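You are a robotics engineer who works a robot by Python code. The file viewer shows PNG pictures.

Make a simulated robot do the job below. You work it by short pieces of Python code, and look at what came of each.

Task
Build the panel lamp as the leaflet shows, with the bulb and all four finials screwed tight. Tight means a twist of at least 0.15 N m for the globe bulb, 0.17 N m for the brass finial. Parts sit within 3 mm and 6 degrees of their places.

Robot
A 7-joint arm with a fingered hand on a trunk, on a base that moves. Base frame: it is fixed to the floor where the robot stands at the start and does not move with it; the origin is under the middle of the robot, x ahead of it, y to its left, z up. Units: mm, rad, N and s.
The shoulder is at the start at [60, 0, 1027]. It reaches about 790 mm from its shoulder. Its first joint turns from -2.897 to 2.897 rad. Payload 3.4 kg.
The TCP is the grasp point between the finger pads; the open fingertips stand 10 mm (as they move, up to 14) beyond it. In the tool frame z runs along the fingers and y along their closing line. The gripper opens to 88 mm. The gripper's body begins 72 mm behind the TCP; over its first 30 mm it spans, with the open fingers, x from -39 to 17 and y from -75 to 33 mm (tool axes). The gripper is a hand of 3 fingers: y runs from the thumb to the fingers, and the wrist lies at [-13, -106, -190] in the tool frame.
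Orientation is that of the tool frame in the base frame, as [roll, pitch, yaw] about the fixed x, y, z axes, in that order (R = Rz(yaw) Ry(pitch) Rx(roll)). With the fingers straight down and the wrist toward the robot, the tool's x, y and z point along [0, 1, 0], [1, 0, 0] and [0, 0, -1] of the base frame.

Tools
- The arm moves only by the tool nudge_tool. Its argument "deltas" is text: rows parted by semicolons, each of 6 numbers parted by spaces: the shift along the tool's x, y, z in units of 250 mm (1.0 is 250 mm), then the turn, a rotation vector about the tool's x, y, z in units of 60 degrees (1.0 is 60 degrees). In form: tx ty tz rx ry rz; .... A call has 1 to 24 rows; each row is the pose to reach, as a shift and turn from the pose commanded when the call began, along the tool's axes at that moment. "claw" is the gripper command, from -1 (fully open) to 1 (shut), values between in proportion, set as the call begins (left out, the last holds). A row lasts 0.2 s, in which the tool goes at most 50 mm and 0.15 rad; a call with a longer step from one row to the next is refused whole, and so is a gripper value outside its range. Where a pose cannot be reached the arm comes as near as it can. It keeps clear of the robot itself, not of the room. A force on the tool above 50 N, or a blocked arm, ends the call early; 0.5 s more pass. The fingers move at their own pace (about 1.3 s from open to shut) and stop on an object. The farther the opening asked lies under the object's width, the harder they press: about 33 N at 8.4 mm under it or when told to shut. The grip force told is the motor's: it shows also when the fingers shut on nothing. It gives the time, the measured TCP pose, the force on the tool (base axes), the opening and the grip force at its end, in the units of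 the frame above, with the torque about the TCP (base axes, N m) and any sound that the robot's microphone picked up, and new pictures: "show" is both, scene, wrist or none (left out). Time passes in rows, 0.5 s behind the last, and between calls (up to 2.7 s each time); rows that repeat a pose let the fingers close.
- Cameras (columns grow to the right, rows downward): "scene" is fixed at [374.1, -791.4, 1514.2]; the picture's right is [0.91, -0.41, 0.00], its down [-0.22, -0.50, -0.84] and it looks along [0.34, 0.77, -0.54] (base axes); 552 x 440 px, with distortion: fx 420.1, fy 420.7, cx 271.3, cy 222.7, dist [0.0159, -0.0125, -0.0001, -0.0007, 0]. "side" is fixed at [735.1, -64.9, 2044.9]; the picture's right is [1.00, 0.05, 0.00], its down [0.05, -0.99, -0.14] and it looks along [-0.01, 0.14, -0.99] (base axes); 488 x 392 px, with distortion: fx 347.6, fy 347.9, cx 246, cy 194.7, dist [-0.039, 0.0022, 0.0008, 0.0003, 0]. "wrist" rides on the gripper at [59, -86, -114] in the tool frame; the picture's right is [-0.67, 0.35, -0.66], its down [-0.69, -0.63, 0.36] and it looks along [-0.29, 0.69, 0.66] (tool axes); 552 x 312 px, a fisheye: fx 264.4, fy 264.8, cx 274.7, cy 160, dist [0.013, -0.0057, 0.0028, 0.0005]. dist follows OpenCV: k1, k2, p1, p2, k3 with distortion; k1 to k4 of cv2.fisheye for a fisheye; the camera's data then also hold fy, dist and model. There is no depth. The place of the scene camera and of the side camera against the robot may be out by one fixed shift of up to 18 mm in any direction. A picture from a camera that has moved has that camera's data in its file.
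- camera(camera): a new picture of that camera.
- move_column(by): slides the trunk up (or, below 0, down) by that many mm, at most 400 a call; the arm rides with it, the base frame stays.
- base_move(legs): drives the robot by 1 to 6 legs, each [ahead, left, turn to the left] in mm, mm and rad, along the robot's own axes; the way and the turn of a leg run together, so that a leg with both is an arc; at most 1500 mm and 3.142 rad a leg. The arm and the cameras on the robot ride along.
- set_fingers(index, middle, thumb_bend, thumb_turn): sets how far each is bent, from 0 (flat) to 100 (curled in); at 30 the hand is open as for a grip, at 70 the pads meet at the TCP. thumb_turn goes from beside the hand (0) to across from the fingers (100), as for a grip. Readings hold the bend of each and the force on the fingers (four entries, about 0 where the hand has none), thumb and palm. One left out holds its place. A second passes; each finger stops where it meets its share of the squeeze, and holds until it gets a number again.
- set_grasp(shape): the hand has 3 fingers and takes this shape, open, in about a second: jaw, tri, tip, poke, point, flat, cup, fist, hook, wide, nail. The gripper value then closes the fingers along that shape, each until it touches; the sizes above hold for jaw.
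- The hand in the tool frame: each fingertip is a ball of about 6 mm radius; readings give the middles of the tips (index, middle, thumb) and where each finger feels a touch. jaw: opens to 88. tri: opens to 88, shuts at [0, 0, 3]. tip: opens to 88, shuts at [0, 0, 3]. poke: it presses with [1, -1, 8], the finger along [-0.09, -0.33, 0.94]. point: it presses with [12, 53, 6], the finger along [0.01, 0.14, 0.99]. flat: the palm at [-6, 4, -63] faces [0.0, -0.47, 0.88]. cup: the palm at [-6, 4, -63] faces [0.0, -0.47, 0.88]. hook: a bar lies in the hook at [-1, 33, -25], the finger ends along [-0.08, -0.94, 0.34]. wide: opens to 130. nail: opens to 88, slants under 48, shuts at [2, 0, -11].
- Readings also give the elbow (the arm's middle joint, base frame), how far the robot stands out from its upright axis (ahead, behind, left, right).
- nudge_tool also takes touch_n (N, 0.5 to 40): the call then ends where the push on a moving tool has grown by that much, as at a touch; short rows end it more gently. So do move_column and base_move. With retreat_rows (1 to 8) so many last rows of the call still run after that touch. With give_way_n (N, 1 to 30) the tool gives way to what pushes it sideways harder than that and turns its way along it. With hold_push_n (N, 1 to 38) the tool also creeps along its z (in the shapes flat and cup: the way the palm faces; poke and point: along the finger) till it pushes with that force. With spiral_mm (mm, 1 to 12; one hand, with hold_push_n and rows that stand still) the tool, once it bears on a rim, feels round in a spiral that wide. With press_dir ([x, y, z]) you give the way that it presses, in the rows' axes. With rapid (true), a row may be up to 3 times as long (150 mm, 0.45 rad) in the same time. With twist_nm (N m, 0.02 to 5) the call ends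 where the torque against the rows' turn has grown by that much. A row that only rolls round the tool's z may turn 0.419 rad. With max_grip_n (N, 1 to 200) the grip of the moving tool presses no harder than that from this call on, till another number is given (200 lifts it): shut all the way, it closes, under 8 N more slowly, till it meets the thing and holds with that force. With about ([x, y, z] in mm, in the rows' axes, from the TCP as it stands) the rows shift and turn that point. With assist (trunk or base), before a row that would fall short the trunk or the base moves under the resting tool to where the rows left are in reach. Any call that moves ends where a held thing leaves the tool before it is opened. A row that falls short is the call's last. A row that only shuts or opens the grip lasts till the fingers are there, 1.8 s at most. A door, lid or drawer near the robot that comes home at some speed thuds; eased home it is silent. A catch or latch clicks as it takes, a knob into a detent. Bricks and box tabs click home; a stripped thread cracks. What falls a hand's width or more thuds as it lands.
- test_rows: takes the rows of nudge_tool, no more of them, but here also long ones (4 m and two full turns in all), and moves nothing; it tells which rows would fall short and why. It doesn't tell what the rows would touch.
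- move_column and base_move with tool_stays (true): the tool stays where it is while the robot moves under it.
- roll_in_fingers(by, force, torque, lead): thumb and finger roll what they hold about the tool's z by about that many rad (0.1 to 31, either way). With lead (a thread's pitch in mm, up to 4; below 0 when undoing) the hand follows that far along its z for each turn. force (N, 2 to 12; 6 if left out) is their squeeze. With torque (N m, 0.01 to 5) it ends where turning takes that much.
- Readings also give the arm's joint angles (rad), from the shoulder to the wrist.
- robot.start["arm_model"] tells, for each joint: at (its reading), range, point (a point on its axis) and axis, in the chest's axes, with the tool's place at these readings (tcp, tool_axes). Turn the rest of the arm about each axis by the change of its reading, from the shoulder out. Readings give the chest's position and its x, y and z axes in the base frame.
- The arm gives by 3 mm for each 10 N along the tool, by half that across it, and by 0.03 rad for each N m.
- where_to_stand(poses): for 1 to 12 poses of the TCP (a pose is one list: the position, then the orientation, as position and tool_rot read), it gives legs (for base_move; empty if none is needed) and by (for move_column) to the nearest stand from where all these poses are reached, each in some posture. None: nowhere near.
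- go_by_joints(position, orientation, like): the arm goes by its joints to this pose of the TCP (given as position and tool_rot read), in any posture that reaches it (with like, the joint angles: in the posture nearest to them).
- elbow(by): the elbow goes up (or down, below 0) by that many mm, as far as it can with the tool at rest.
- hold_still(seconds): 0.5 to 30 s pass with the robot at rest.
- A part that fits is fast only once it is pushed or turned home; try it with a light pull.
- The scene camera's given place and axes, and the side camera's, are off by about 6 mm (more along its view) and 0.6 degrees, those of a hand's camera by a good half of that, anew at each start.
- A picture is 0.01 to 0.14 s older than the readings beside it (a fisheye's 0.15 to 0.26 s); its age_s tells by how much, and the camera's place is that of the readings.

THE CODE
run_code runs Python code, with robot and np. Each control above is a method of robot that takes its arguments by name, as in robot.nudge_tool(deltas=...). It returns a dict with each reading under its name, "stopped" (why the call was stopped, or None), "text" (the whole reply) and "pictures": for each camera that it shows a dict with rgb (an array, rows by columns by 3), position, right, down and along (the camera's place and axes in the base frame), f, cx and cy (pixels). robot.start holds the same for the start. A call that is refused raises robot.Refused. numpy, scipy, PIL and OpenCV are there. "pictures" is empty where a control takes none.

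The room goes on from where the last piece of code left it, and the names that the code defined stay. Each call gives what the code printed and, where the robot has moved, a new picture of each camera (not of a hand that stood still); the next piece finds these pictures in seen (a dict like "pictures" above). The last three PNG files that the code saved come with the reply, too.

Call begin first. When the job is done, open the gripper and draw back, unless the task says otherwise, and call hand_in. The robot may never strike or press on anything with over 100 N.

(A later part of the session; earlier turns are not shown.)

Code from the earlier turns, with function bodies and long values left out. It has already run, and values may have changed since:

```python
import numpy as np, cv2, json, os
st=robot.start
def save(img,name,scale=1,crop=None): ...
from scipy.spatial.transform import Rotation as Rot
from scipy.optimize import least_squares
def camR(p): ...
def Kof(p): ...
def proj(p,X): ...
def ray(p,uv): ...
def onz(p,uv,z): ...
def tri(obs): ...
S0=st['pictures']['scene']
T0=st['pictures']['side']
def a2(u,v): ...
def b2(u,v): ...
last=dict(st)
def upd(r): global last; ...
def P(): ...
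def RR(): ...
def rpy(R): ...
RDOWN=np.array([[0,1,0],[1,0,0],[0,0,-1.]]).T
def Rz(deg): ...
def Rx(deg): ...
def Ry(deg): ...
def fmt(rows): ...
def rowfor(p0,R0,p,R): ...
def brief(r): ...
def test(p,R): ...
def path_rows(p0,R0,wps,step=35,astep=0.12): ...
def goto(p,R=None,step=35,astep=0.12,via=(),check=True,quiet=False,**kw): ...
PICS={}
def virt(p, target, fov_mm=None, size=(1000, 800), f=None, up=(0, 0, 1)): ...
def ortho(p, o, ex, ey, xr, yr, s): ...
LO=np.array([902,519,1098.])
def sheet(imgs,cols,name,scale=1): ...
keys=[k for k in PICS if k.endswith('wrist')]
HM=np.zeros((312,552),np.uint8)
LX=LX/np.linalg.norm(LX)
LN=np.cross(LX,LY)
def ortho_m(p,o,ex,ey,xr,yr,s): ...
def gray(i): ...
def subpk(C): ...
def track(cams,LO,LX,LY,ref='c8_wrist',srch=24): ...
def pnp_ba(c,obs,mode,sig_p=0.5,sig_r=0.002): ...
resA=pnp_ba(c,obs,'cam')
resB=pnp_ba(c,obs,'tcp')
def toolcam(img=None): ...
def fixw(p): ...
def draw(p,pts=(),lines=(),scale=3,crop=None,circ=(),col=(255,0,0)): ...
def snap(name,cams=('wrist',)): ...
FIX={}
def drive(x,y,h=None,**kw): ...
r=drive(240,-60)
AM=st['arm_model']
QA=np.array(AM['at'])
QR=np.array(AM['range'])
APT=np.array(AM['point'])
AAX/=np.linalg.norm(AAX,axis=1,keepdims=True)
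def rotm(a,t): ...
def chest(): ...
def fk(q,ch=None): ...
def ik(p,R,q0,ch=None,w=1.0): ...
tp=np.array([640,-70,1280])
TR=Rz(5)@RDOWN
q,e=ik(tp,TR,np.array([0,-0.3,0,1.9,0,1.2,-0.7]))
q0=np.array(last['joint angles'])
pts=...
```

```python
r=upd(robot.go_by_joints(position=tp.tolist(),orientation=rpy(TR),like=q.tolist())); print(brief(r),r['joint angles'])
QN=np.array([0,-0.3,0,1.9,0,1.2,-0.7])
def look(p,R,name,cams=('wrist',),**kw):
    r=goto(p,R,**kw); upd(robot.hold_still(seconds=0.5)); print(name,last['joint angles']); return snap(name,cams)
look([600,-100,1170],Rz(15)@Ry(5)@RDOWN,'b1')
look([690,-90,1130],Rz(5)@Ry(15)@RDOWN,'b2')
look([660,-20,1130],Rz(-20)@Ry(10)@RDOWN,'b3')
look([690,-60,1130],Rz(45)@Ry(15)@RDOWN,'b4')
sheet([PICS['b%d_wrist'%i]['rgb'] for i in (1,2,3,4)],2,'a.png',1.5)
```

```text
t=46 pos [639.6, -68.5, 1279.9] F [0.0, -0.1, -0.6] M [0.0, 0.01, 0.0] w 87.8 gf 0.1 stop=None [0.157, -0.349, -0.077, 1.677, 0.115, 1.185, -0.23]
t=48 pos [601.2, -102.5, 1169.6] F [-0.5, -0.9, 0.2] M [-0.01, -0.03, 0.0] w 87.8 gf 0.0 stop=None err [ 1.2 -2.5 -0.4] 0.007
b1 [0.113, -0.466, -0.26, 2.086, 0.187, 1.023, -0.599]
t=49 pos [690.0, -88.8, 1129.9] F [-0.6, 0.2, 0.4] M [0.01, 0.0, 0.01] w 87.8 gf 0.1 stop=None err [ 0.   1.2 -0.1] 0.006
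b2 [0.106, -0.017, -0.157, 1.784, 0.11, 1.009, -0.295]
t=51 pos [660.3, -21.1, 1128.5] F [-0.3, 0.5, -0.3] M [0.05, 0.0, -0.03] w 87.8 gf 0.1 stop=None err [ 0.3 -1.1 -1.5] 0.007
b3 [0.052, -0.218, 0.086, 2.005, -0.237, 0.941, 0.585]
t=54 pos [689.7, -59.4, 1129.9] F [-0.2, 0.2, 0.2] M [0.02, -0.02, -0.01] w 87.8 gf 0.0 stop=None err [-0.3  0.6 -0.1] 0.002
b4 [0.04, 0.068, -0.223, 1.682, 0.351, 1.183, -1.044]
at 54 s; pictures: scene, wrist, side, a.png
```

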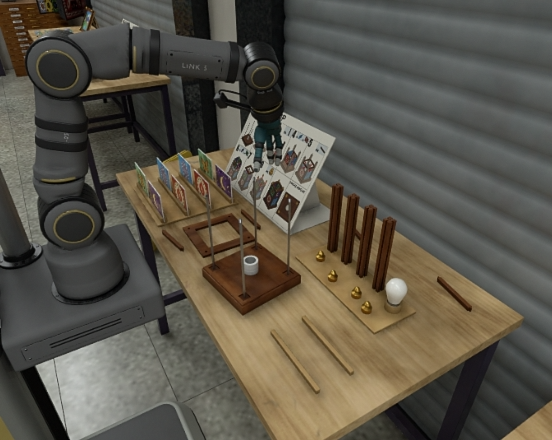

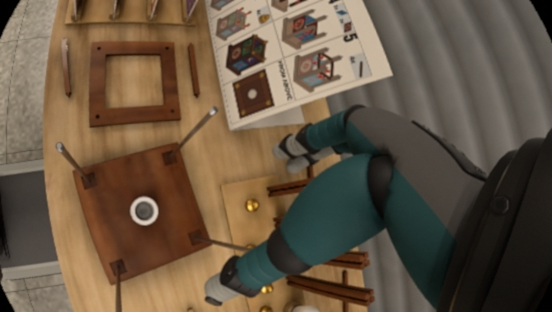

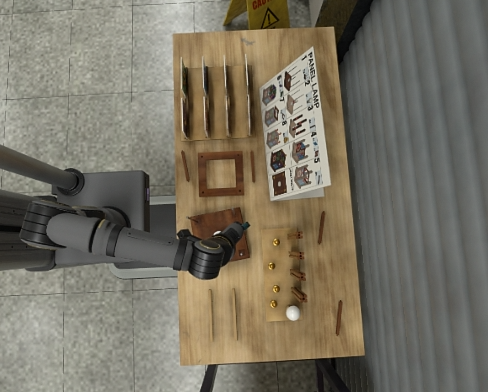

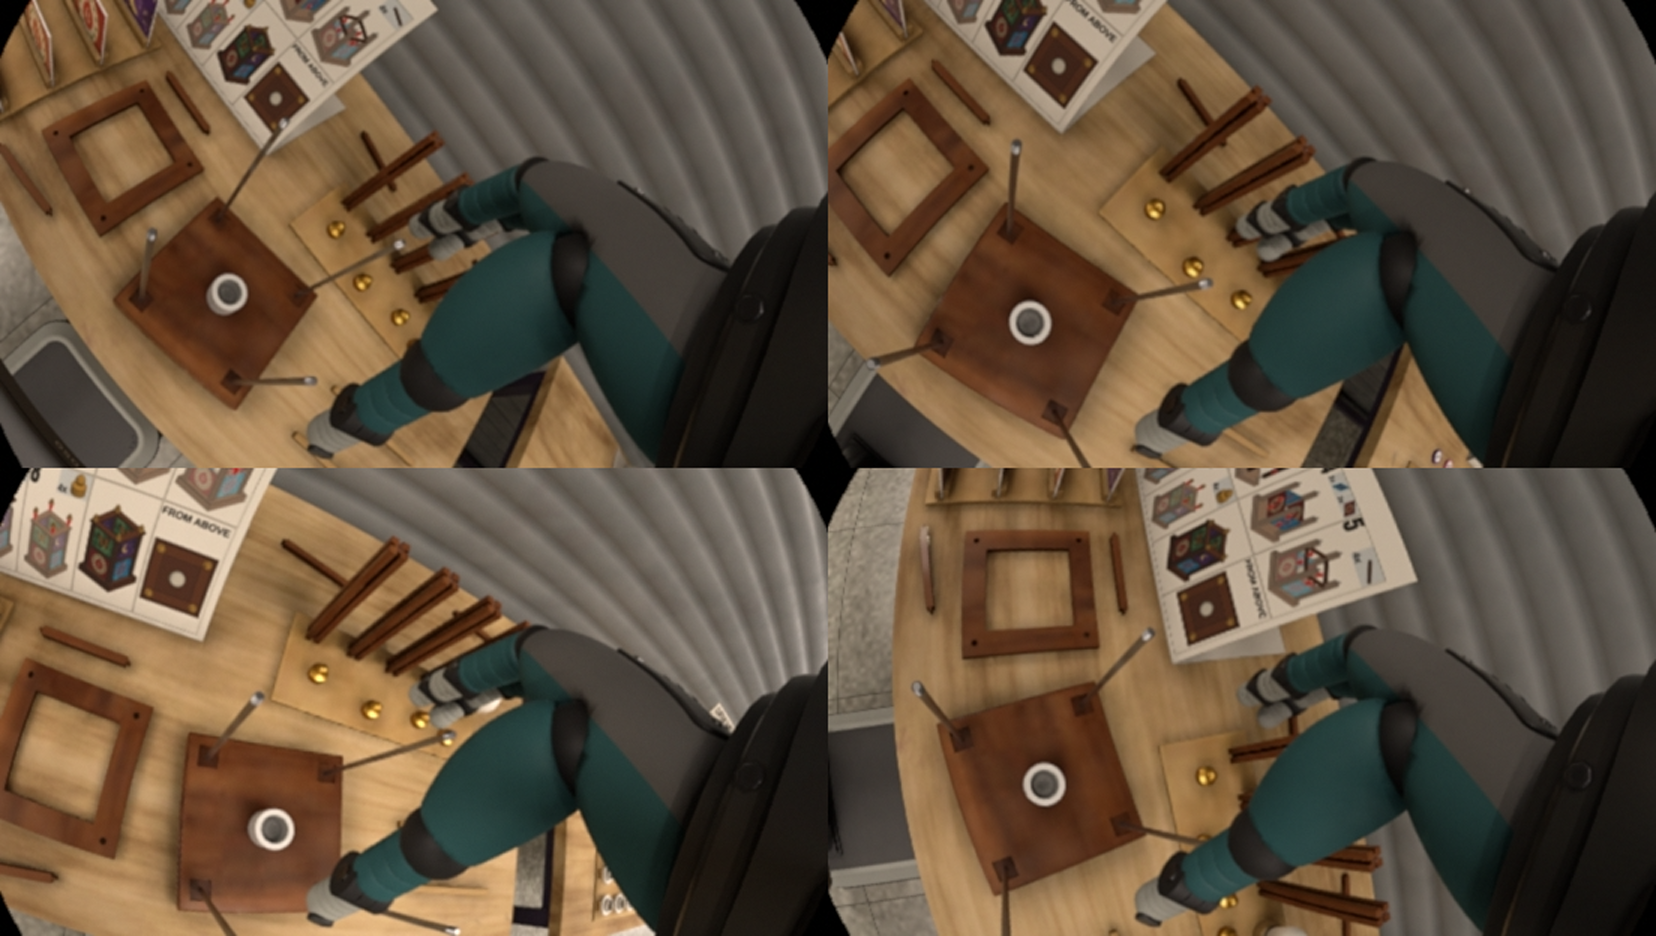

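```python
def s2(k,u,v,sc=1.5,cols=2):
    return ((u+.5)/sc-.5-(k%cols)*552,(v+.5)/sc-.5-(k//cols)*312)
B=[PICS['b%d_wrist'%i] for i in (1,2,3,4)]
def T(d): return tri([(B[k],s2(k,*uv)) for k,uv in d.items()])
print('FL top',*T({0:(283,123),1:(1017,146),2:(258,697),3:(1148,633)}))
print('NL top',*T({0:(152,234),1:(872,365),3:(917,687)}))
print('FR top',*T({0:(399,245),1:(1206,284),2:(451,736)}))
print('NR top',*T({0:(311,381),2:(455,930)}))
print('socket',*T({0:(229,292),1:(1030,323),2:(273,830),3:(1044,785)}))
print('hole FL',*T({0:(141,90),1:(907,92),2:(34,675),3:(1078,540)}))
print('hole FR',*T({0:(186,165),1:(970,168),2:(136,715),3:(1086,637)}))
print('hole NR',*T({0:(104,218),1:(887,256),2:(102,841),3:(976,643)}))
print('hole NL',*T({0:(56,133),3:(976,541)}))
print('corner FL',*T({0:(218,198),1:(1007,204),2:(188,733),3:(1094,682)}))
print('corner NR',*T({0:(235,408),3:(997,894)}))
print('corner FR',*T({0:(317,295),2:(343,757)}))
print('fin1',*T({0:(337,229),1:(1156,209),2:(319,673),3:(1206,776)}))
print('fin2',*T({0:(363,283),1:(1193,267),2:(373,710)}))
print('fin3',*T({0:(401,317),1:(1242,300),2:(421,720)}))
print('post1 top',*T({0:(436,138),1:(1262,97),2:(400,547)}))
```

```text
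FL top [ 697.7    25.15 1054.97] [[0.4, -0.4], [0.1, -0.1], [-0.3, -0.3], [-0.9, 0.6]]
NL top [ 570.97   -7.48 1058.26] [[0.0, -0.6], [0.5, -1.1], [-1.3, 0.9]]
FR top [ 728.53 -102.09 1055.22] [[0.2, -0.2], [-0.0, 0.6], [-0.3, -0.2]]
NR top [ 602.73 -133.58 1056.4 ] [[0.2, -0.0], [-0.1, 0.1]]
socket [650.01 -54.21 879.81] [[-0.4, 0.4], [0.0, -0.4], [0.9, -0.6], [-0.6, -0.4]]
hole FL [696.3  235.25 834.22] [[1.0, 0.3], [-0.5, 0.3], [-1.1, -0.4], [-0.3, 0.3]]
hole FR [711.09 114.11 817.75] [[1.0, 0.5], [0.7, -0.1], [-0.7, 0.1], [-0.9, -0.9]]
hole NR [581.3   98.15 827.67] [[-0.4, -0.2], [0.5, -0.9], [0.9, -0.7], [-1.5, 0.1]]
hole NL [568.91 228.13 825.66] [[-0.0, -0.0], [-0.0, 0.0]]
corner FL [714.71  51.37 839.87] [[-0.8, 0.0], [-0.2, -0.8], [1.2, -0.7], [-0.6, 0.4]]
corner NR [ 589.6  -160.99  833.96] [[0.2, 0.1], [-0.1, -0.2]]
corner FR [ 754.35 -116.55  847.65] [[-0.1, 0.0], [0.1, -0.0]]
fin1 [844.4  -61.35 836.07] [[-0.5, 0.1], [-0.0, -0.0], [0.5, -0.3], [0.1, -0.0]]
fin2 [ 831.15 -143.15  835.88] [[-0.3, -0.3], [0.4, 0.4], [-0.1, -0.1]]
fin3 [ 850.09 -217.23  837.51] [[-0.5, 0.1], [-0.1, 0.0], [0.6, -0.4]]
post1 top [ 894.56  -37.96 1024.34] [[0.4, 0.4], [-1.3, 0.2], [0.4, -0.7]]
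at 54 s; pictures: none, as the robot has not moved
```

```python
XL=(resA[2]+resB[2])/2
cen=XL.mean(0); u,s,vt=np.linalg.svd(XL-cen); n=vt[2]*np.sign(vt[2]@LN)
LO2=LO-n*((LO-cen)@n); LX2=LX-n*(LX@n); LX2/=np.linalg.norm(LX2); LY2=np.cross(n,LX2)
print(n,LO2,LX2,LY2)
REFL=resA[1]['c8_wrist']; 
# undo the fixw done later: resA cams were built from raw poses
def patches(ref,refmask,new,newmask,o,ex,ey,xr,yr,s=2,h=20,srch=30,blur=(1.2,1.2),thr=0.85,N=150,region=None,md=25):
    def om(p,mk):
        q=dict(p); q['rgb']=(255*(1-mk)).astype(np.uint8) if mk is not None else np.full(p['rgb'].shape[:2],255,np.uint8)
        return ortho(p,o,ex,ey,xr,yr,s),ortho(q,o,ex,ey,xr,yr,s)>250
    A,ma=om(ref,refmask); Bm,mb=om(new,newmask)
    GA=cv2.GaussianBlur(gray(A),(0,0),blur[0]); GB=cv2.GaussianBlur(gray(Bm),(0,0),blur[1])
    m=cv2.erode((ma&mb).astype(np.uint8),np.ones((2*h+5,2*h+5)),borderValue=0)
    if region is not None: m&=region
    cc=cv2.goodFeaturesToTrack(GA,N,0.01,md,mask=m,blockSize=15)
    X=[];U=[]
    if cc is None: return np.zeros((0,3)),np.zeros((0,2))
    for x,y in cc.reshape(-1,2).astype(int):
        a=h+srch
        if y-a<0 or x-a<0 or y+a>=GB.shape[0] or x+a>=GB.shape[1]: continue
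        sp=subpk(cv2.matchTemplate(GB[y-a:y+a+1,x-a:x+a+1],GA[y-h:y+h+1,x-h:x+h+1],cv2.TM_CCOEFF_NORMED))
        if sp is None or sp[2]<thr: continue
        X.append(o+ex*(x/s+xr[0])+ey*(y/s+yr[0])); U.append(proj(new,o+ex*((x-srch+sp[0])/s+xr[0])+ey*((y-srch+sp[1])/s+yr[0]))[0])
    return np.array(X),np.array(U)
def moved(p,x):
    q=dict(p); q['position']=p['position']+x[:3]; q['right'],q['down'],q['along']=camR(p)@Rot.from_rotvec(x[3:6]).as_matrix().T; return q
def pnp(p,X,U,sp=5,sr=0.003,spx=0.25):
    f=lambda x:np.r_[((proj(moved(p,x),X)-U)/spx).ravel(),x[:3]/sp,x[3:]/sr]
    s=least_squares(f,np.zeros(6),loss='soft_l1',x_scale=[1,1,1,.003,.003,.003])
    return s.x,np.median(np.abs(s.fun[:-6]))*spx
reg=np.zeros((680,900),np.uint8); reg[60:570,60:810]=1
for k in ['c5_wrist','c6_wrist','b0_wrist','b1_wrist','b2_wrist','b3_wrist','b4_wrist']:
    X,U=patches(REFL,HM,PICS[k],HM,LO2,LX2,LY2,(-10,440),(0,340),region=reg)
    x,e=pnp(PICS[k],X,U); print(k,len(X),x[:3],np.degrees(x[3:]),e)
```

```text
[ 0.86  0.12 -0.5 ] [ 911.24  520.3  1092.62] [ 0.14 -0.99  0.  ] [-0.49 -0.07 -0.87]
c5_wrist 147 [ 0.51 -0.2   0.19] [-0.    0.01  0.07] 0.03726086053812594
c6_wrist 145 [-0.19 -0.46 -0.65] [-0.02  0.02  0.12] 0.03675076486426576
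b0_wrist 104 [-1.57 -5.61 -0.83] [ 0.09 -0.01 -0.02] 0.04630557650938272
b1_wrist 57 [-0.98 -0.17 -0.31] [0.05 0.03 0.03] 0.04720805761655811
b2_wrist 19 [-0.84 -0.17 -0.35] [ 0.05  0.01 -0.08] 0.045510232237987225
b3_wrist 48 [-1.03  0.14  0.81] [-0.01  0.01 -0.02] 0.03563422660695181
b4_wrist 89 [-1.58  0.19 -0.82] [-0.    0.01  0.09] 0.039013653735878506
at 54 s; pictures: none, as the robot has not moved
```

```python
EX=np.array([0,-1.,0]);EY=np.array([-1.,0,0])
def topview(p,z,xr,yr,s): return ortho(p,[0,0,z],EX,EY,(-yr[1],-yr[0]),(-xr[1],-xr[0]),s)
def sweep(ka,kb,xr,yr,zs,s=1.5):
    out=[]
    for z in zs:
        a=gray(topview(PICS[ka],z,xr,yr,s)); b=gray(topview(PICS[kb],z,xr,yr,s))
        a=cv2.GaussianBlur(a,(0,0),1.5)-cv2.GaussianBlur(a,(0,0),8); b=cv2.GaussianBlur(b,(0,0),1.5)-cv2.GaussianBlur(b,(0,0),8)
        out.append(np.corrcoef(a.ravel(),b.ravel())[0,1])
    return zs[np.argmax(out)],round(max(out),3)
zs=np.arange(805,850,0.5)
for a,b in [('c6_wrist','b1_wrist'),('c6_wrist','b3_wrist'),('c7_wrist','b4_wrist'),('v2_wrist','b2_wrist'),('v2_wrist','b4_wrist')]:
    print(a,b,'wood',sweep(a,b,(620,675),(130,200),zs),'hole',sweep(a,b,(688,708),(226,246),zs,3))
ZT=821
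sheet([topview(PICS[k],ZT+6,(500,800),(50,300),2) for k in ['c6_wrist','b1_wrist','b4_wrist','v2_wrist']],2,'a.png')
```

```text
c6_wrist b1_wrist wood (np.float64(821.0), np.float64(0.923)) hole (np.float64(827.0), np.float64(0.885))
c6_wrist b3_wrist wood (np.float64(819.5), np.float64(0.949)) hole (np.float64(826.5), np.float64(0.98))
c7_wrist b4_wrist wood (np.float64(825.0), np.float64(0.906)) hole (np.float64(829.0), np.float64(0.681))
v2_wrist b2_wrist wood (np.float64(846.0), np.float64(0.089)) hole (np.float64(825.0), np.float64(0.94))
v2_wrist b4_wrist wood (np.float64(805.0), np.float64(0.074)) hole (np.float64(825.5), np.float64(0.606))
at 54 s; pictures: a.png
```

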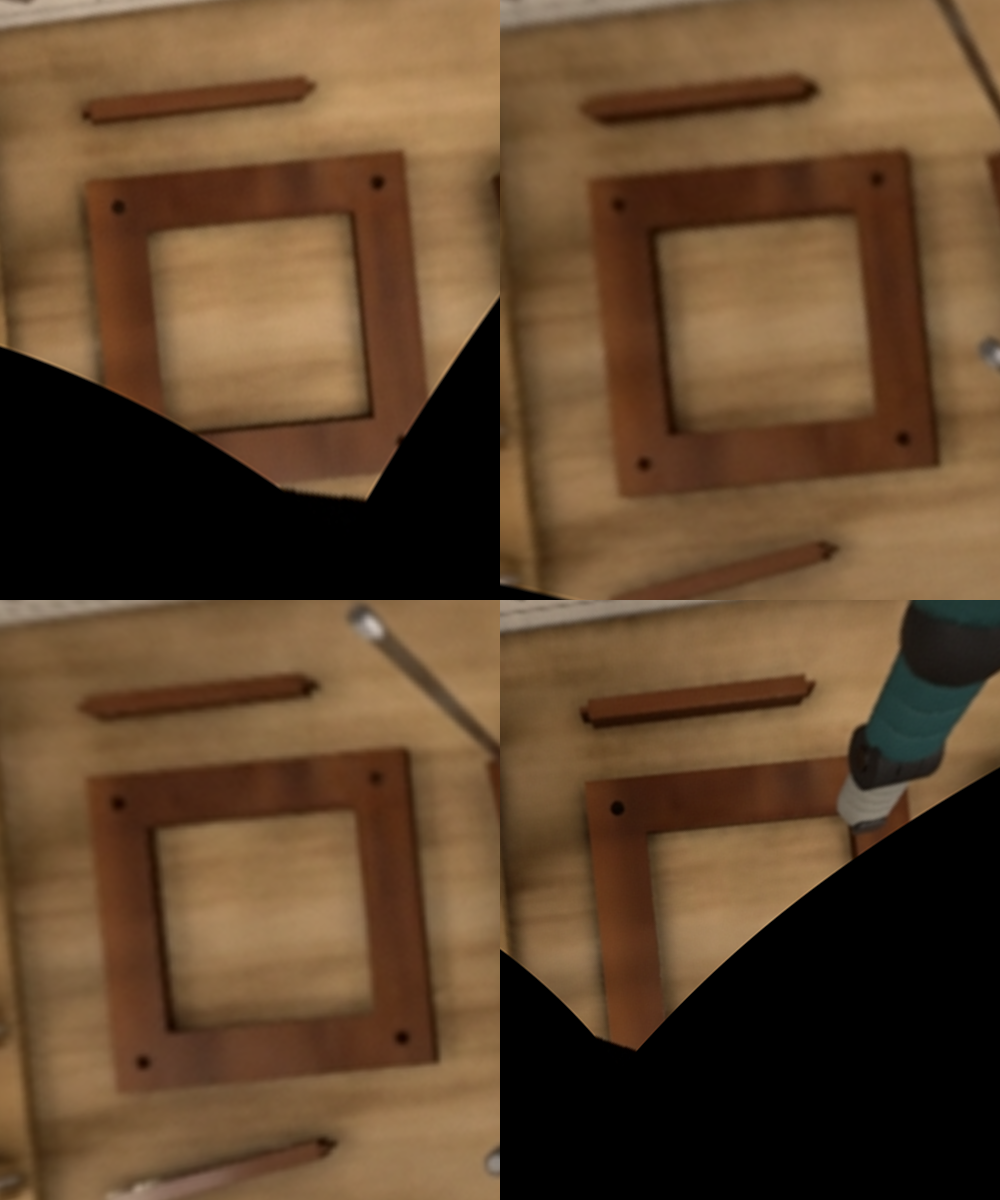

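```python
ZT=820
goto([690,-80,1160],Rz(5)@RDOWN)
drive(300,-220)
look([850,-200,1110],Rz(15)@RDOWN,'p1')
look([800,-320,1000],Rz(15)@RDOWN,'p2')
look([850,-390,960],Rz(40)@Ry(-10)@RDOWN,'p3')
sheet([PICS['p%d_wrist'%i]['rgb'] for i in (1,2,3)],2,'a.png',1.5)
```

```text
t=56 pos [689.8, -77.0, 1162.0] F [-0.5, -1.1, -0.5] M [0.01, 0.01, -0.02] w 87.8 gf 0.0 stop=None err [-0.2  3.   2. ] 0.002
base [299.2, -218.6, 0.101] t=58 pos [745.9, -240.4, 1162.0] F [-0.3, 0.5, 0.3] M [0.02, 0.02, 0.01] w 87.8 gf 0.1 stop=None
t=60 pos [849.6, -199.8, 1111.4] F [0.3, -0.1, 0.1] M [-0.03, 0.01, -0.01] w 87.8 gf 0.0 stop=None err [-0.4  0.2  1.4] 0.006
p1 [0.054, 0.197, -0.129, 1.662, 0.358, 0.696, -0.538]
t=62 pos [801.5, -322.5, 997.5] F [0.2, 0.2, -0.4] M [0.02, 0.01, 0.02] w 87.8 gf 0.0 stop=None err [ 1.5 -2.5 -2.5] 0.006
p2 [0.412, 0.278, -0.101, 1.939, 0.843, 0.555, -1.311]
t=64 pos [851.6, -390.1, 961.7] F [-0.2, 0.6, 0.4] M [-0.01, -0.01, 0.02] w 87.8 gf 0.0 stop=None err [ 1.6 -0.1  1.7] 0.005
p3 [0.709, 0.749, 0.0, 1.412, 0.997, 1.002, -1.885]
at 65 s; pictures: scene, wrist, side, a.png
```

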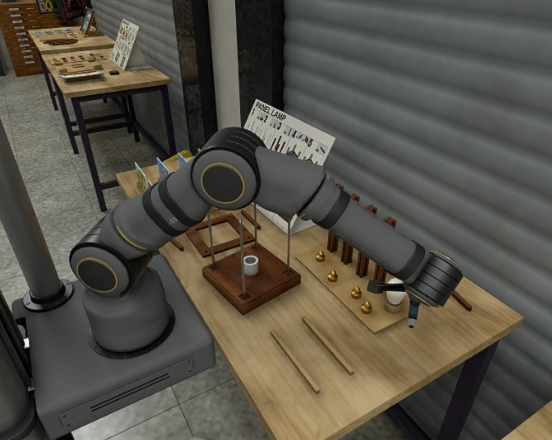

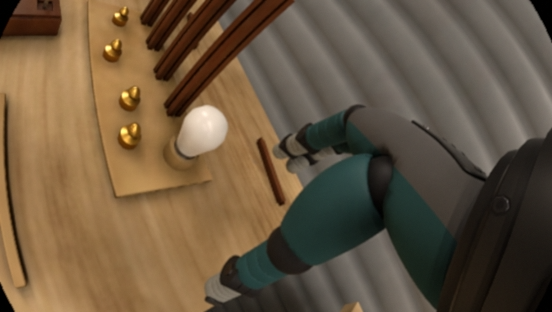

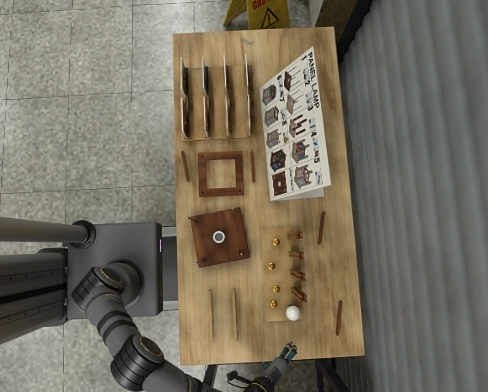

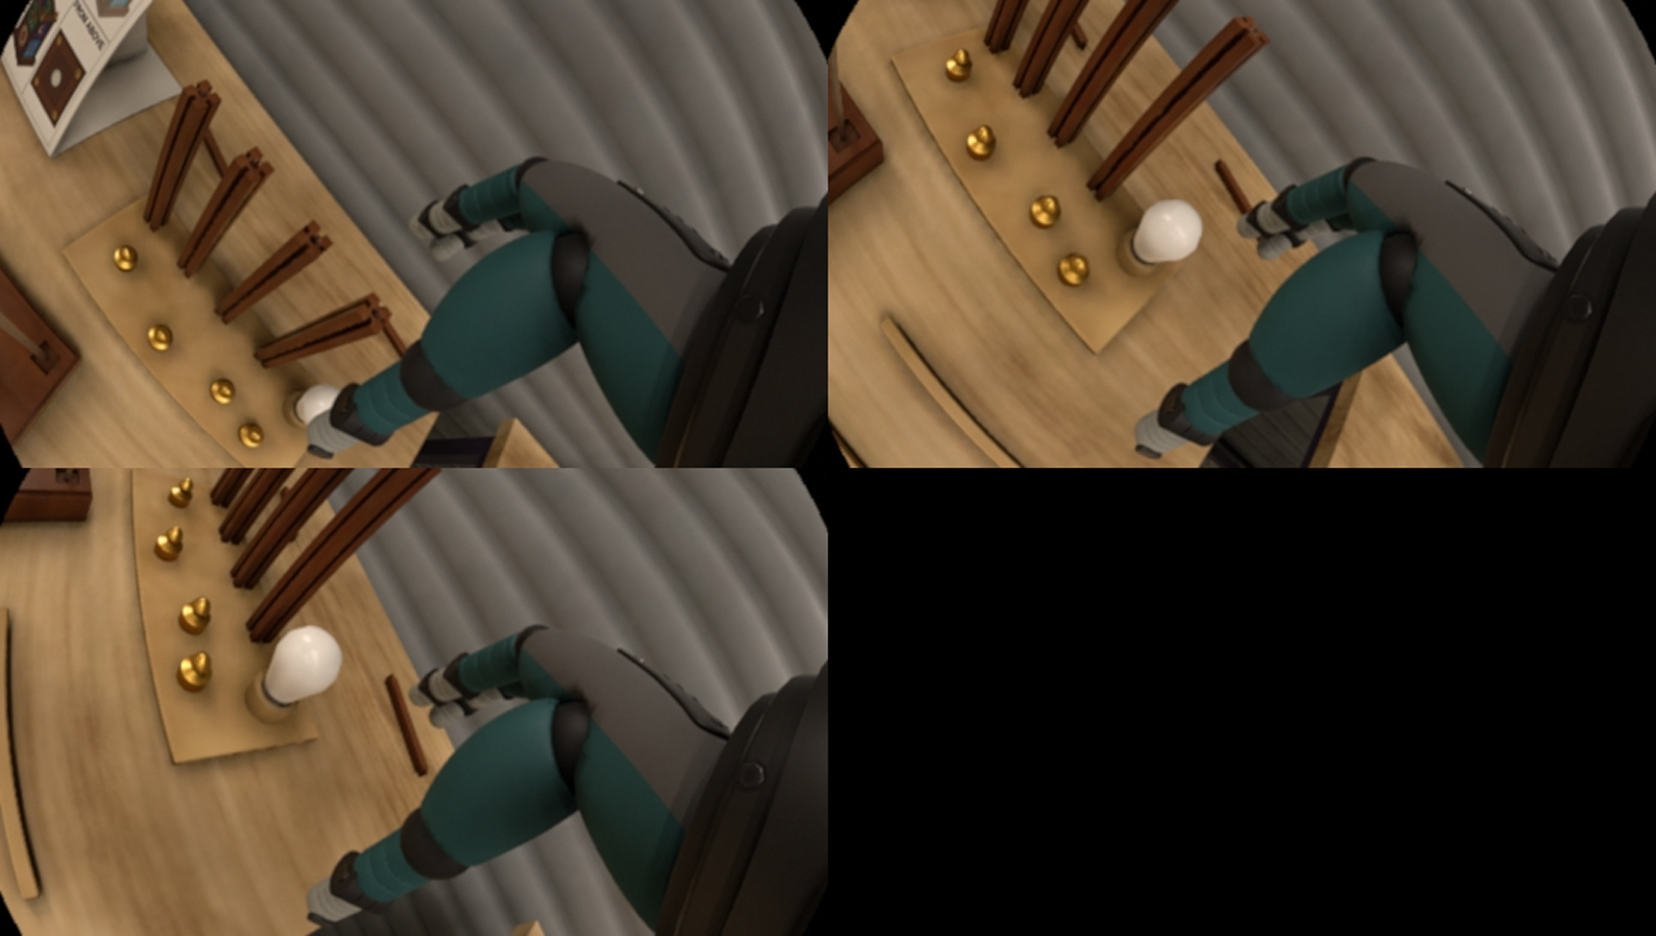

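```python
B=[PICS['p%d_wrist'%i] for i in (1,2,3)]
print('bulb',*T({1:(1171,229),2:(311,656)}))
print('post4 top',*T({0:(375,312),1:(1249,34)}))
print('fin1',*T({0:(125,258),1:(959,67),2:(181,494)}))
print('fin2',*T({0:(160,337),1:(981,144),2:(169,545)}))
print('fin3',*T({0:(222,391),1:(1045,211),2:(195,617)}))
print('fin4',*T({0:(250,434),1:(1074,269),2:(195,673)}))
print('mat NR',*T({1:(1097,353),2:(174,763)}))
print('mat NL',*T({0:(63,250),1:(892,61)}))
save(B[0]['rgb'],'a.png',7,(85,40,275,255))
sheet([virt(B[2],[900,-285,870],110,(600,700))['rgb'],virt(B[2],[843,-266,833],50,(600,700))['rgb']],2,'b.png')
```

```text
bulb [ 902.05 -283.14  890.21] [[1.8, -1.0], [-2.3, 0.4]]
post4 top [ 914.56 -217.05 1020.03] [[-0.9, -0.1], [1.1, 0.2]]
fin1 [843.73 -60.39 836.14] [[0.4, -0.0], [0.6, -0.7], [-1.1, 0.2]]
fin2 [ 831.62 -141.18  835.19] [[0.1, 0.2], [0.9, -1.1], [-1.2, 0.4]]
fin3 [ 850.61 -215.73  835.11] [[0.3, -0.3], [0.8, -0.1], [-1.3, -0.2]]
fin4 [ 844.97 -265.31  833.97] [[0.5, -0.2], [0.4, -0.3], [-1.4, -0.0]]
mat NR [ 823.4  -326.43  825.65] [[0.2, -0.2], [-0.4, 0.1]]
mat NL [792.96 -15.48 815.89] [[-0.2, 0.0], [0.2, 0.0]]
at 65 s; pictures: a.png, b.png
```

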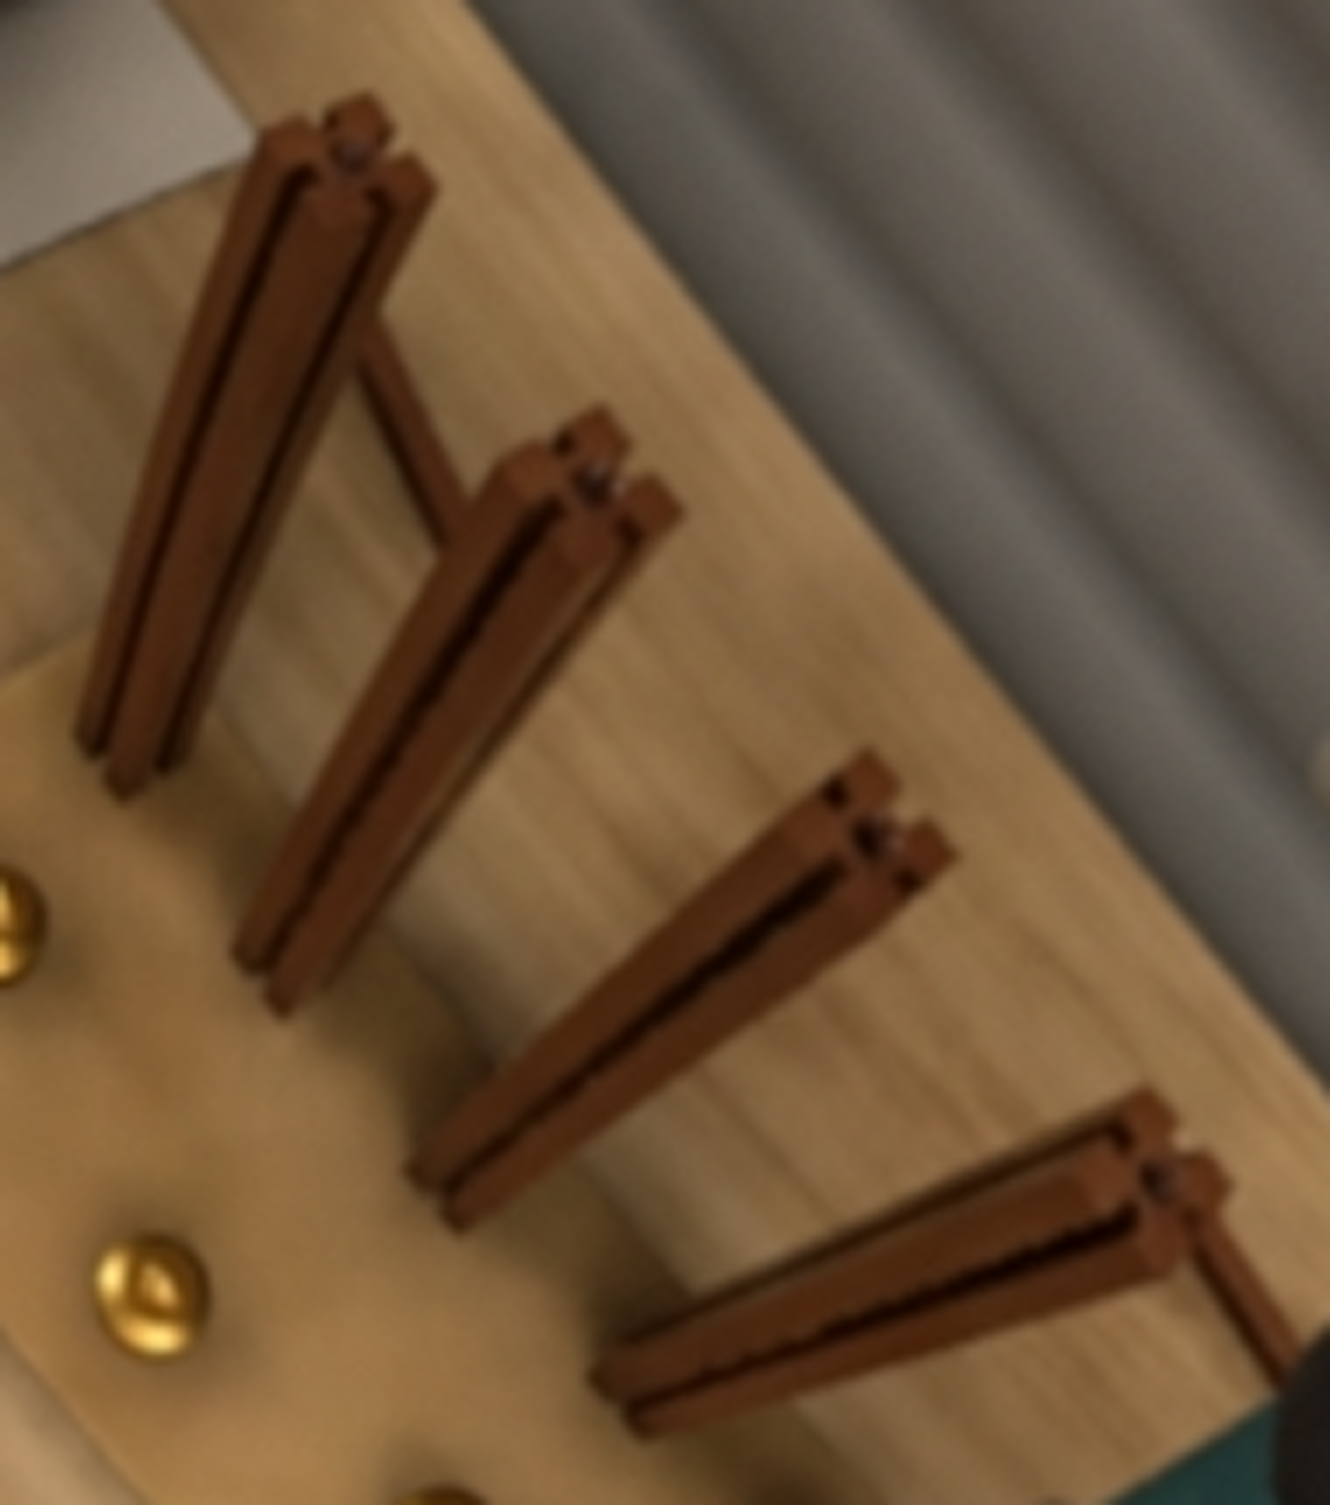

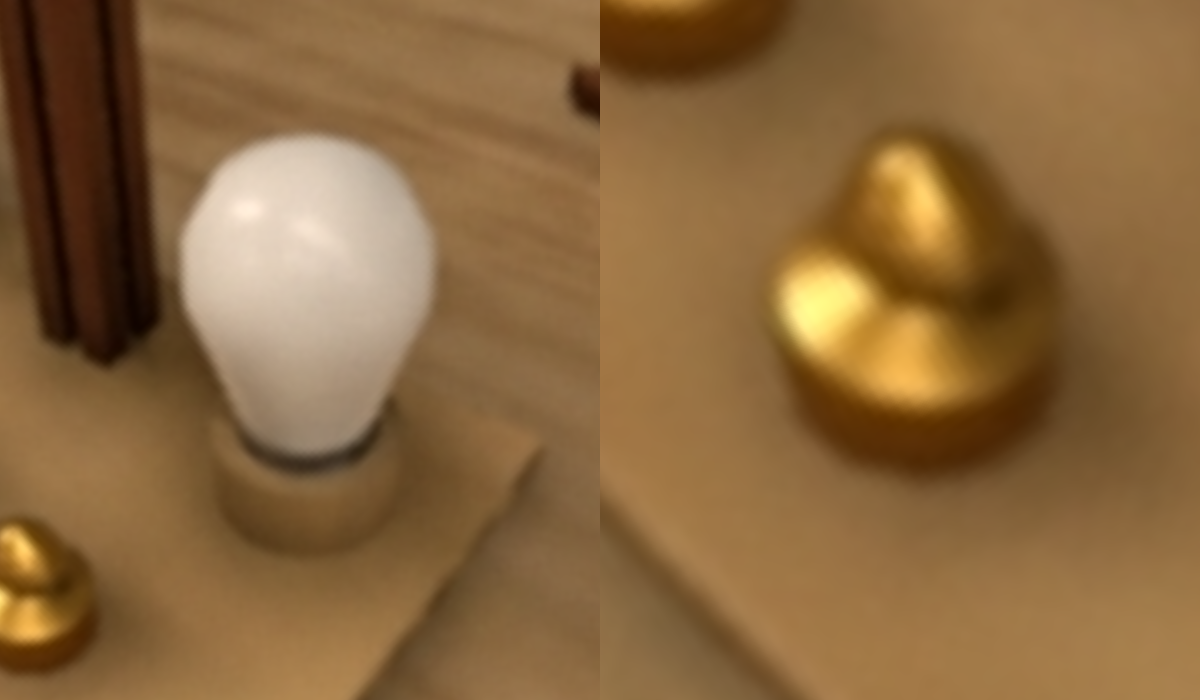

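```python
man={'FL':([697.7,25.15,1055.5],pts_:=None)}
M3=np.array([[697.7,25.15,1055.5],[571,-7.3,1056],[728.5,-102.1,1055.5],[602.7,-133.6,1056],[844,-60.8,836],[845,-265.3,835],[894.6,-38,1023],[914.5,-217,1021],[902,-283.1,888]])
MS=np.array([a2(579,395),a2(389,468),a2(719,480),a2(521,561),a2(842,706),a2(1026,913),a2(912,421),a2(1119,556),(396,289)])
MT=np.array([b2(291,755),b2(110,791),b2(324,936),b2(144,973),b2(465,888),b2(454,1136),b2(558,858),b2(573,1111),b2(531,1172)])
CAL={}
for name,p0,MU in [('scene',S0,MS),('side',T0,MT)]:
    x,e=pnp(p0,M3,MU,sp=15,sr=0.012,spx=0.6); p=moved(p0,x); print(name,x[:3],np.degrees(x[3:]),e)
    for it in range(2):
        X1,U1=patches(REFL,HM,p,None,LO2,LX2,LY2,(-10,440),(0,340),region=reg,blur=(3,1),h=30,srch=14,thr=0.8)
        Xs=[X1];Us=[U1]
        for ref,z,xr,yr in [('b4_wrist',826,(-290,-60),(-740,-540)),('p2_wrist',822,(20,380),(-880,-640))]:
            X2,U2=patches(PICS[ref],HM,p,None,np.array([0,0,z]),EX,EY,xr,yr,blur=(3,1),h=30,srch=10,thr=0.9,N=30)
            if len(X2) and z==826: Xs.append(X2);Us.append(U2)
        X=np.concatenate(Xs+[M3]*3);U=np.concatenate(Us+[MU]*3)
        x,e=pnp(p0,X,U,sp=15,sr=0.012,spx=0.3); p=moved(p0,x); print(name,[len(a) for a in Xs],x[:3],np.degrees(x[3:]),e)
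    print((proj(p,M3)-MU).round(1).tolist())
    CAL[name]=p; FIX[name]={k:p[k] for k in ('position','right','down','along')}
for k in PICS:
    for c_ in FIX:
        if k.endswith(c_): PICS[k].update(FIX[c_])
S0c,T0c=CAL['scene'],CAL['side']
for k,(a,b) in pts.items() if isinstance(pts,dict) else []: print(k,*tri([(S0c,a),(T0c,b)]))
ims=[]
for k in ['c0','c3','c5','c8']:
    for c_ in ['scene','side']:
        p=PICS[k+'_'+c_]; tp_=p['tcp']+p['tips']@p['R'].T; u=proj(p,p['tcp'])[0].astype(int)
        ims.append(draw(p,circ=[(t,6) for t in tp_],scale=5,crop=(u[0]-35,u[1]-35,u[0]+35,u[1]+35)))
sheet(ims,4,'a.png')
```

```text
scene [ -3.26 -16.14  -3.69] [ 0.    0.38 -0.08] 0.4388981760996558
scene [147, 16] [ -2.36 -13.74  -4.54] [-0.07  0.3  -0.04] 0.06410173671606856
scene [146, 16] [ -2.36 -13.67  -4.69] [-0.07  0.29 -0.04] 0.06141475611124747
[[-0.5, -0.2], [-0.8, -1.5], [-0.0, 0.4], [-0.0, 0.2], [0.2, 0.4], [0.2, -0.2], [0.6, 0.6], [1.2, 1.6], [-0.3, -1.4]]
side [  5.39 -10.98  -1.37] [ 0.22 -0.07 -0.07] 0.27840562965178606
side [148, 17] [-0.09 -8.53 -9.98] [ 0.09 -0.35 -0.01] 0.07850254210333675
side [148, 23] [ -0.84  -8.42 -10.01] [ 0.08 -0.4  -0.01] 0.08595222448862216
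[[0.2, -0.4], [-0.1, -0.5], [0.3, 0.4], [-0.7, 0.2], [-0.1, 0.2], [0.3, -0.4], [0.3, 0.3], [1.2, 0.7], [-0.0, 0.1]]
at 65 s; pictures: a.png
```

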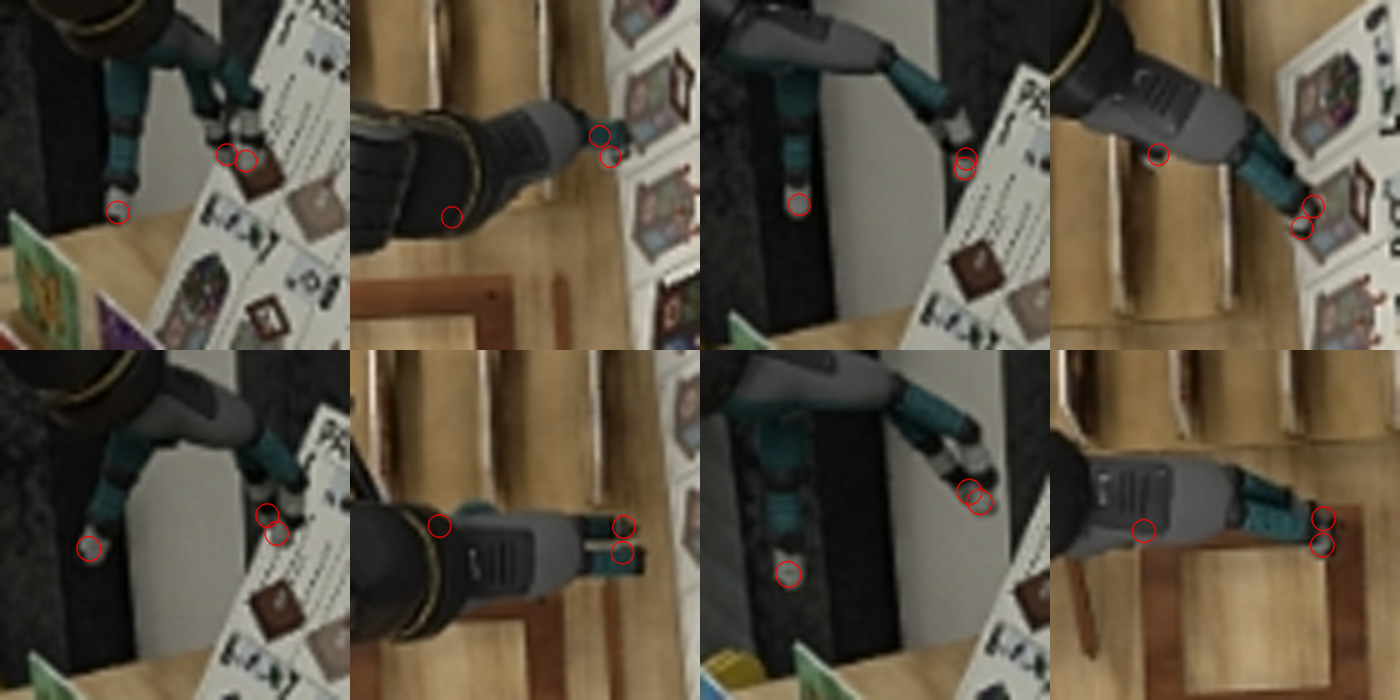

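```python
LC=np.array([650.0,-54.5]); LYAW=14.05
def L(x,y,z): return np.r_[LC+(Rz(LYAW)@[x,y,0])[:2],z]
def sq(c,h,z,yaw,hy=None):
    hy=h if hy is None else hy
    return [np.r_[np.array(c)[:2]+(Rz(yaw)@[a*h,b*hy,0])[:2],z] for a,b in[(1,1),(1,-1),(-1,-1),(-1,1),(1,1)]]
def ring(c,r,z,n=24): return [np.array([c[0]+r*np.cos(t),c[1]+r*np.sin(t),z]) for t in np.linspace(0,2*np.pi,n+1)]
COR={'FL':(65,65),'FR':(65,-65),'NL':(-65,65),'NR':(-65,-65)}
print('socket',tri([(S0c,a2(564,718)),(T0c,b2(235,867)),(PICS['b2_wrist'],s2(1,1030,323))]))
for a,b in [(a2(532,903),b2(157,990)),(a2(764,781),b2(359,948)),(a2(371,750),b2(119,785))]: print(tri([(S0c,a),(T0c,b)]))
def lampmodel(zb=846,zs=883,zr=1056,hb=86):
    ls=[sq(LC,hb,zb,LYAW),sq(LC,hb,820,LYAW),ring(LC,19,zs),ring(LC,13.5,zs),ring(LC,19,zb)]
    for k,(x,y) in COR.items(): ls+=[sq(L(x,y,0),11.5,zb,LYAW),[L(x,y,zb),L(x,y,zr)]]
    return ls
save(draw(S0c,lines=lampmodel(),scale=8,crop=(195,170,310,320)),'a.png')
v=virt(PICS['b1_wrist'],L(0,0,900),300,(1000,1000)); save(draw(v,lines=lampmodel(),scale=1),'b.png')
v=virt(PICS['b3_wrist'],L(0,0,850),240,(1000,1000),up=(1,0,0)); save(draw(v,lines=lampmodel(),scale=1),'c.png')
```

```text
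socket (array([650.54, -54.35, 885.48]), [[-0.5, 0.0], [0.0, 0.1], [0.5, -0.6]])
(array([ 589.54, -159.03,  850.93]), [[-0.1, -0.0], [0.1, 0.0]])
(array([ 756.58, -115.39,  846.27]), [[-0.2, -0.0], [0.1, 0.1]])
(array([545.84,  10.02, 848.95]), [[-0.7, -0.1], [0.4, 0.2]])
at 65 s; pictures: a.png, b.png, c.png
```

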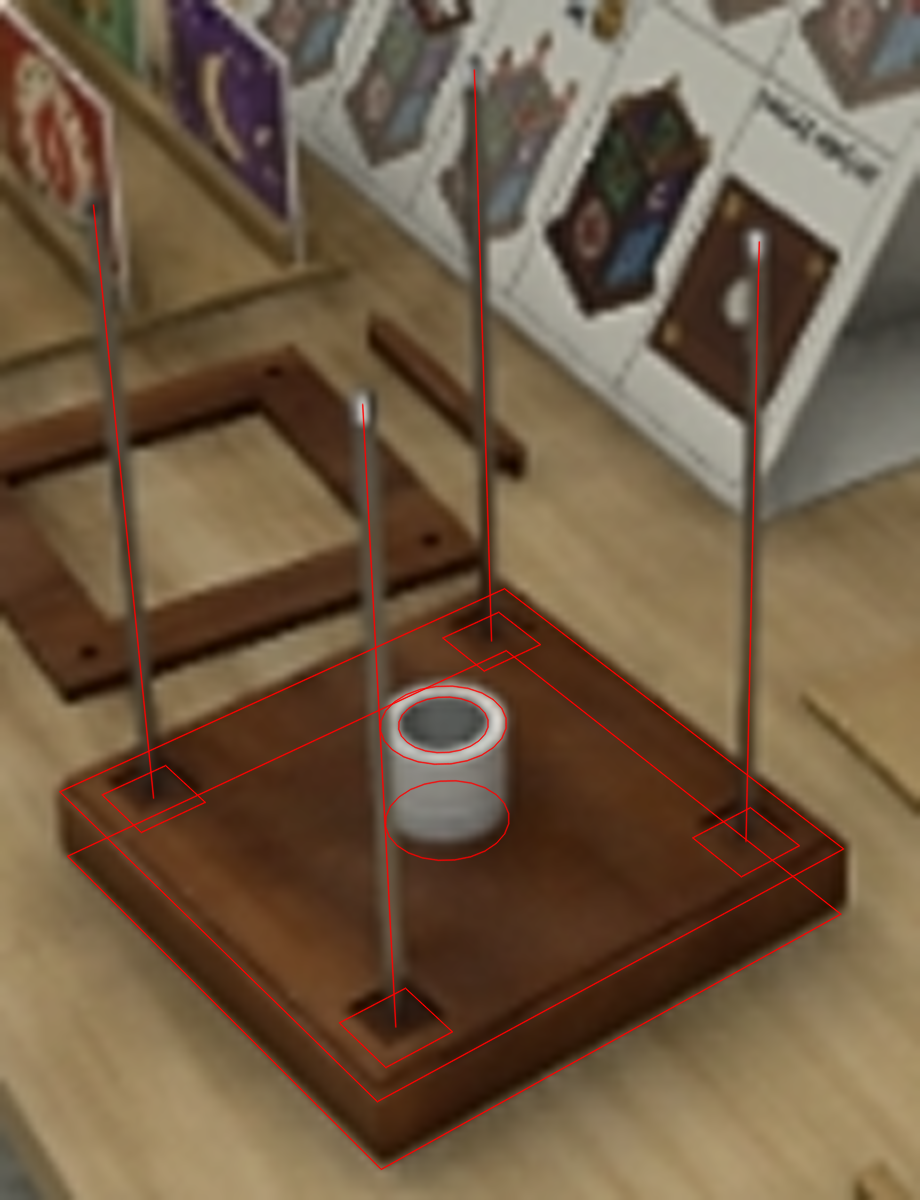

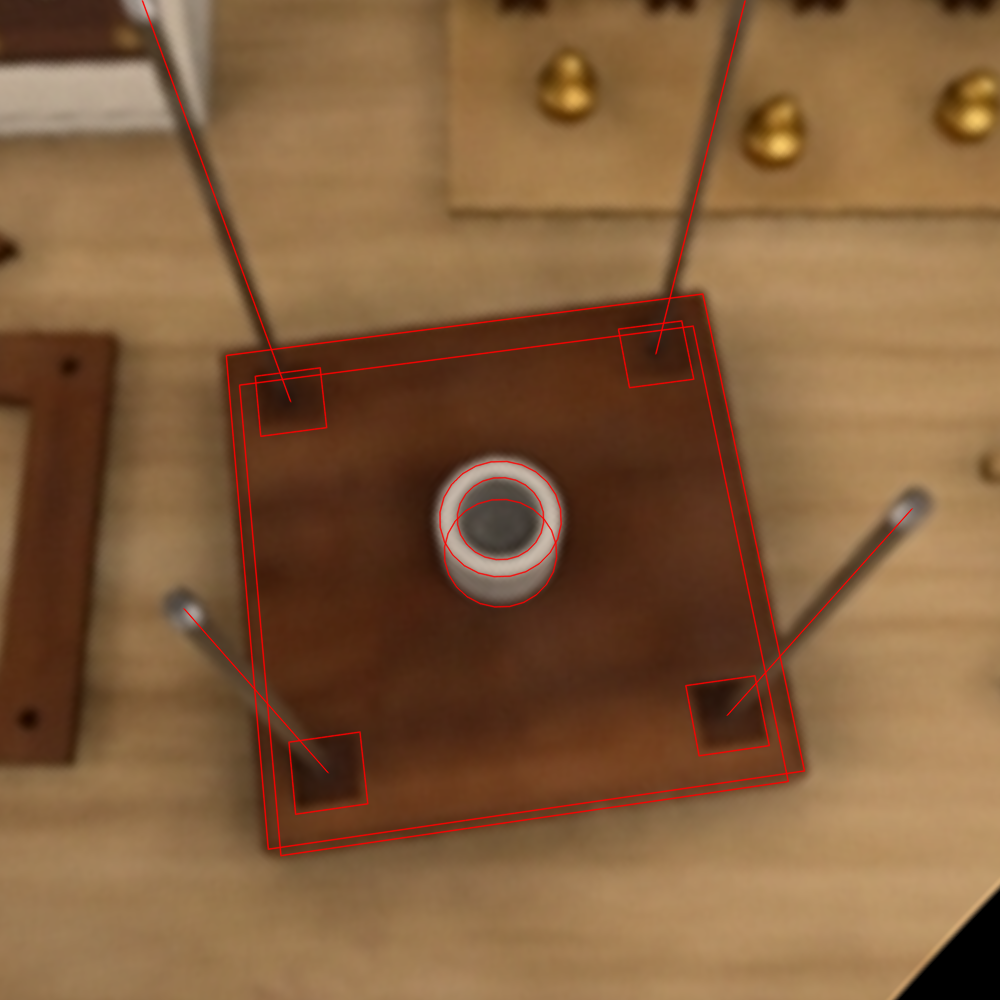

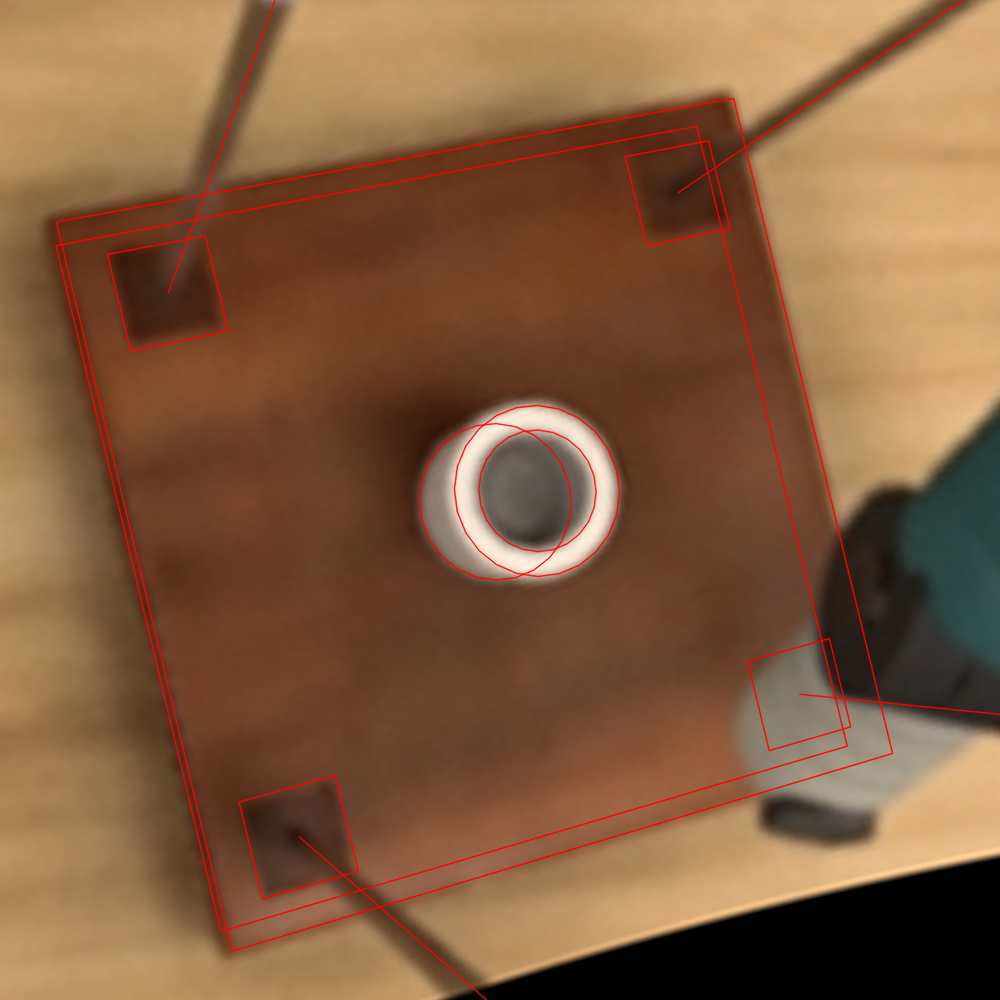

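```python
BC=np.array([902.5,-283.5,888])
ims=[]
for p in [PICS['p2_wrist'],PICS['p3_wrist'],S0c,T0c]:
    v=virt(p,BC-[0,0,15],120,(600,700),up=(0,0,1) if p is not T0c else (1,0,0))
    ims.append(draw(v,circ=[(BC,22.5)],lines=[ring(BC,17,823),ring(BC,17,843),ring(BC,13,850)],scale=1))
sheet(ims,2,'a.png')
```

```text
at 65 s; pictures: a.png
```

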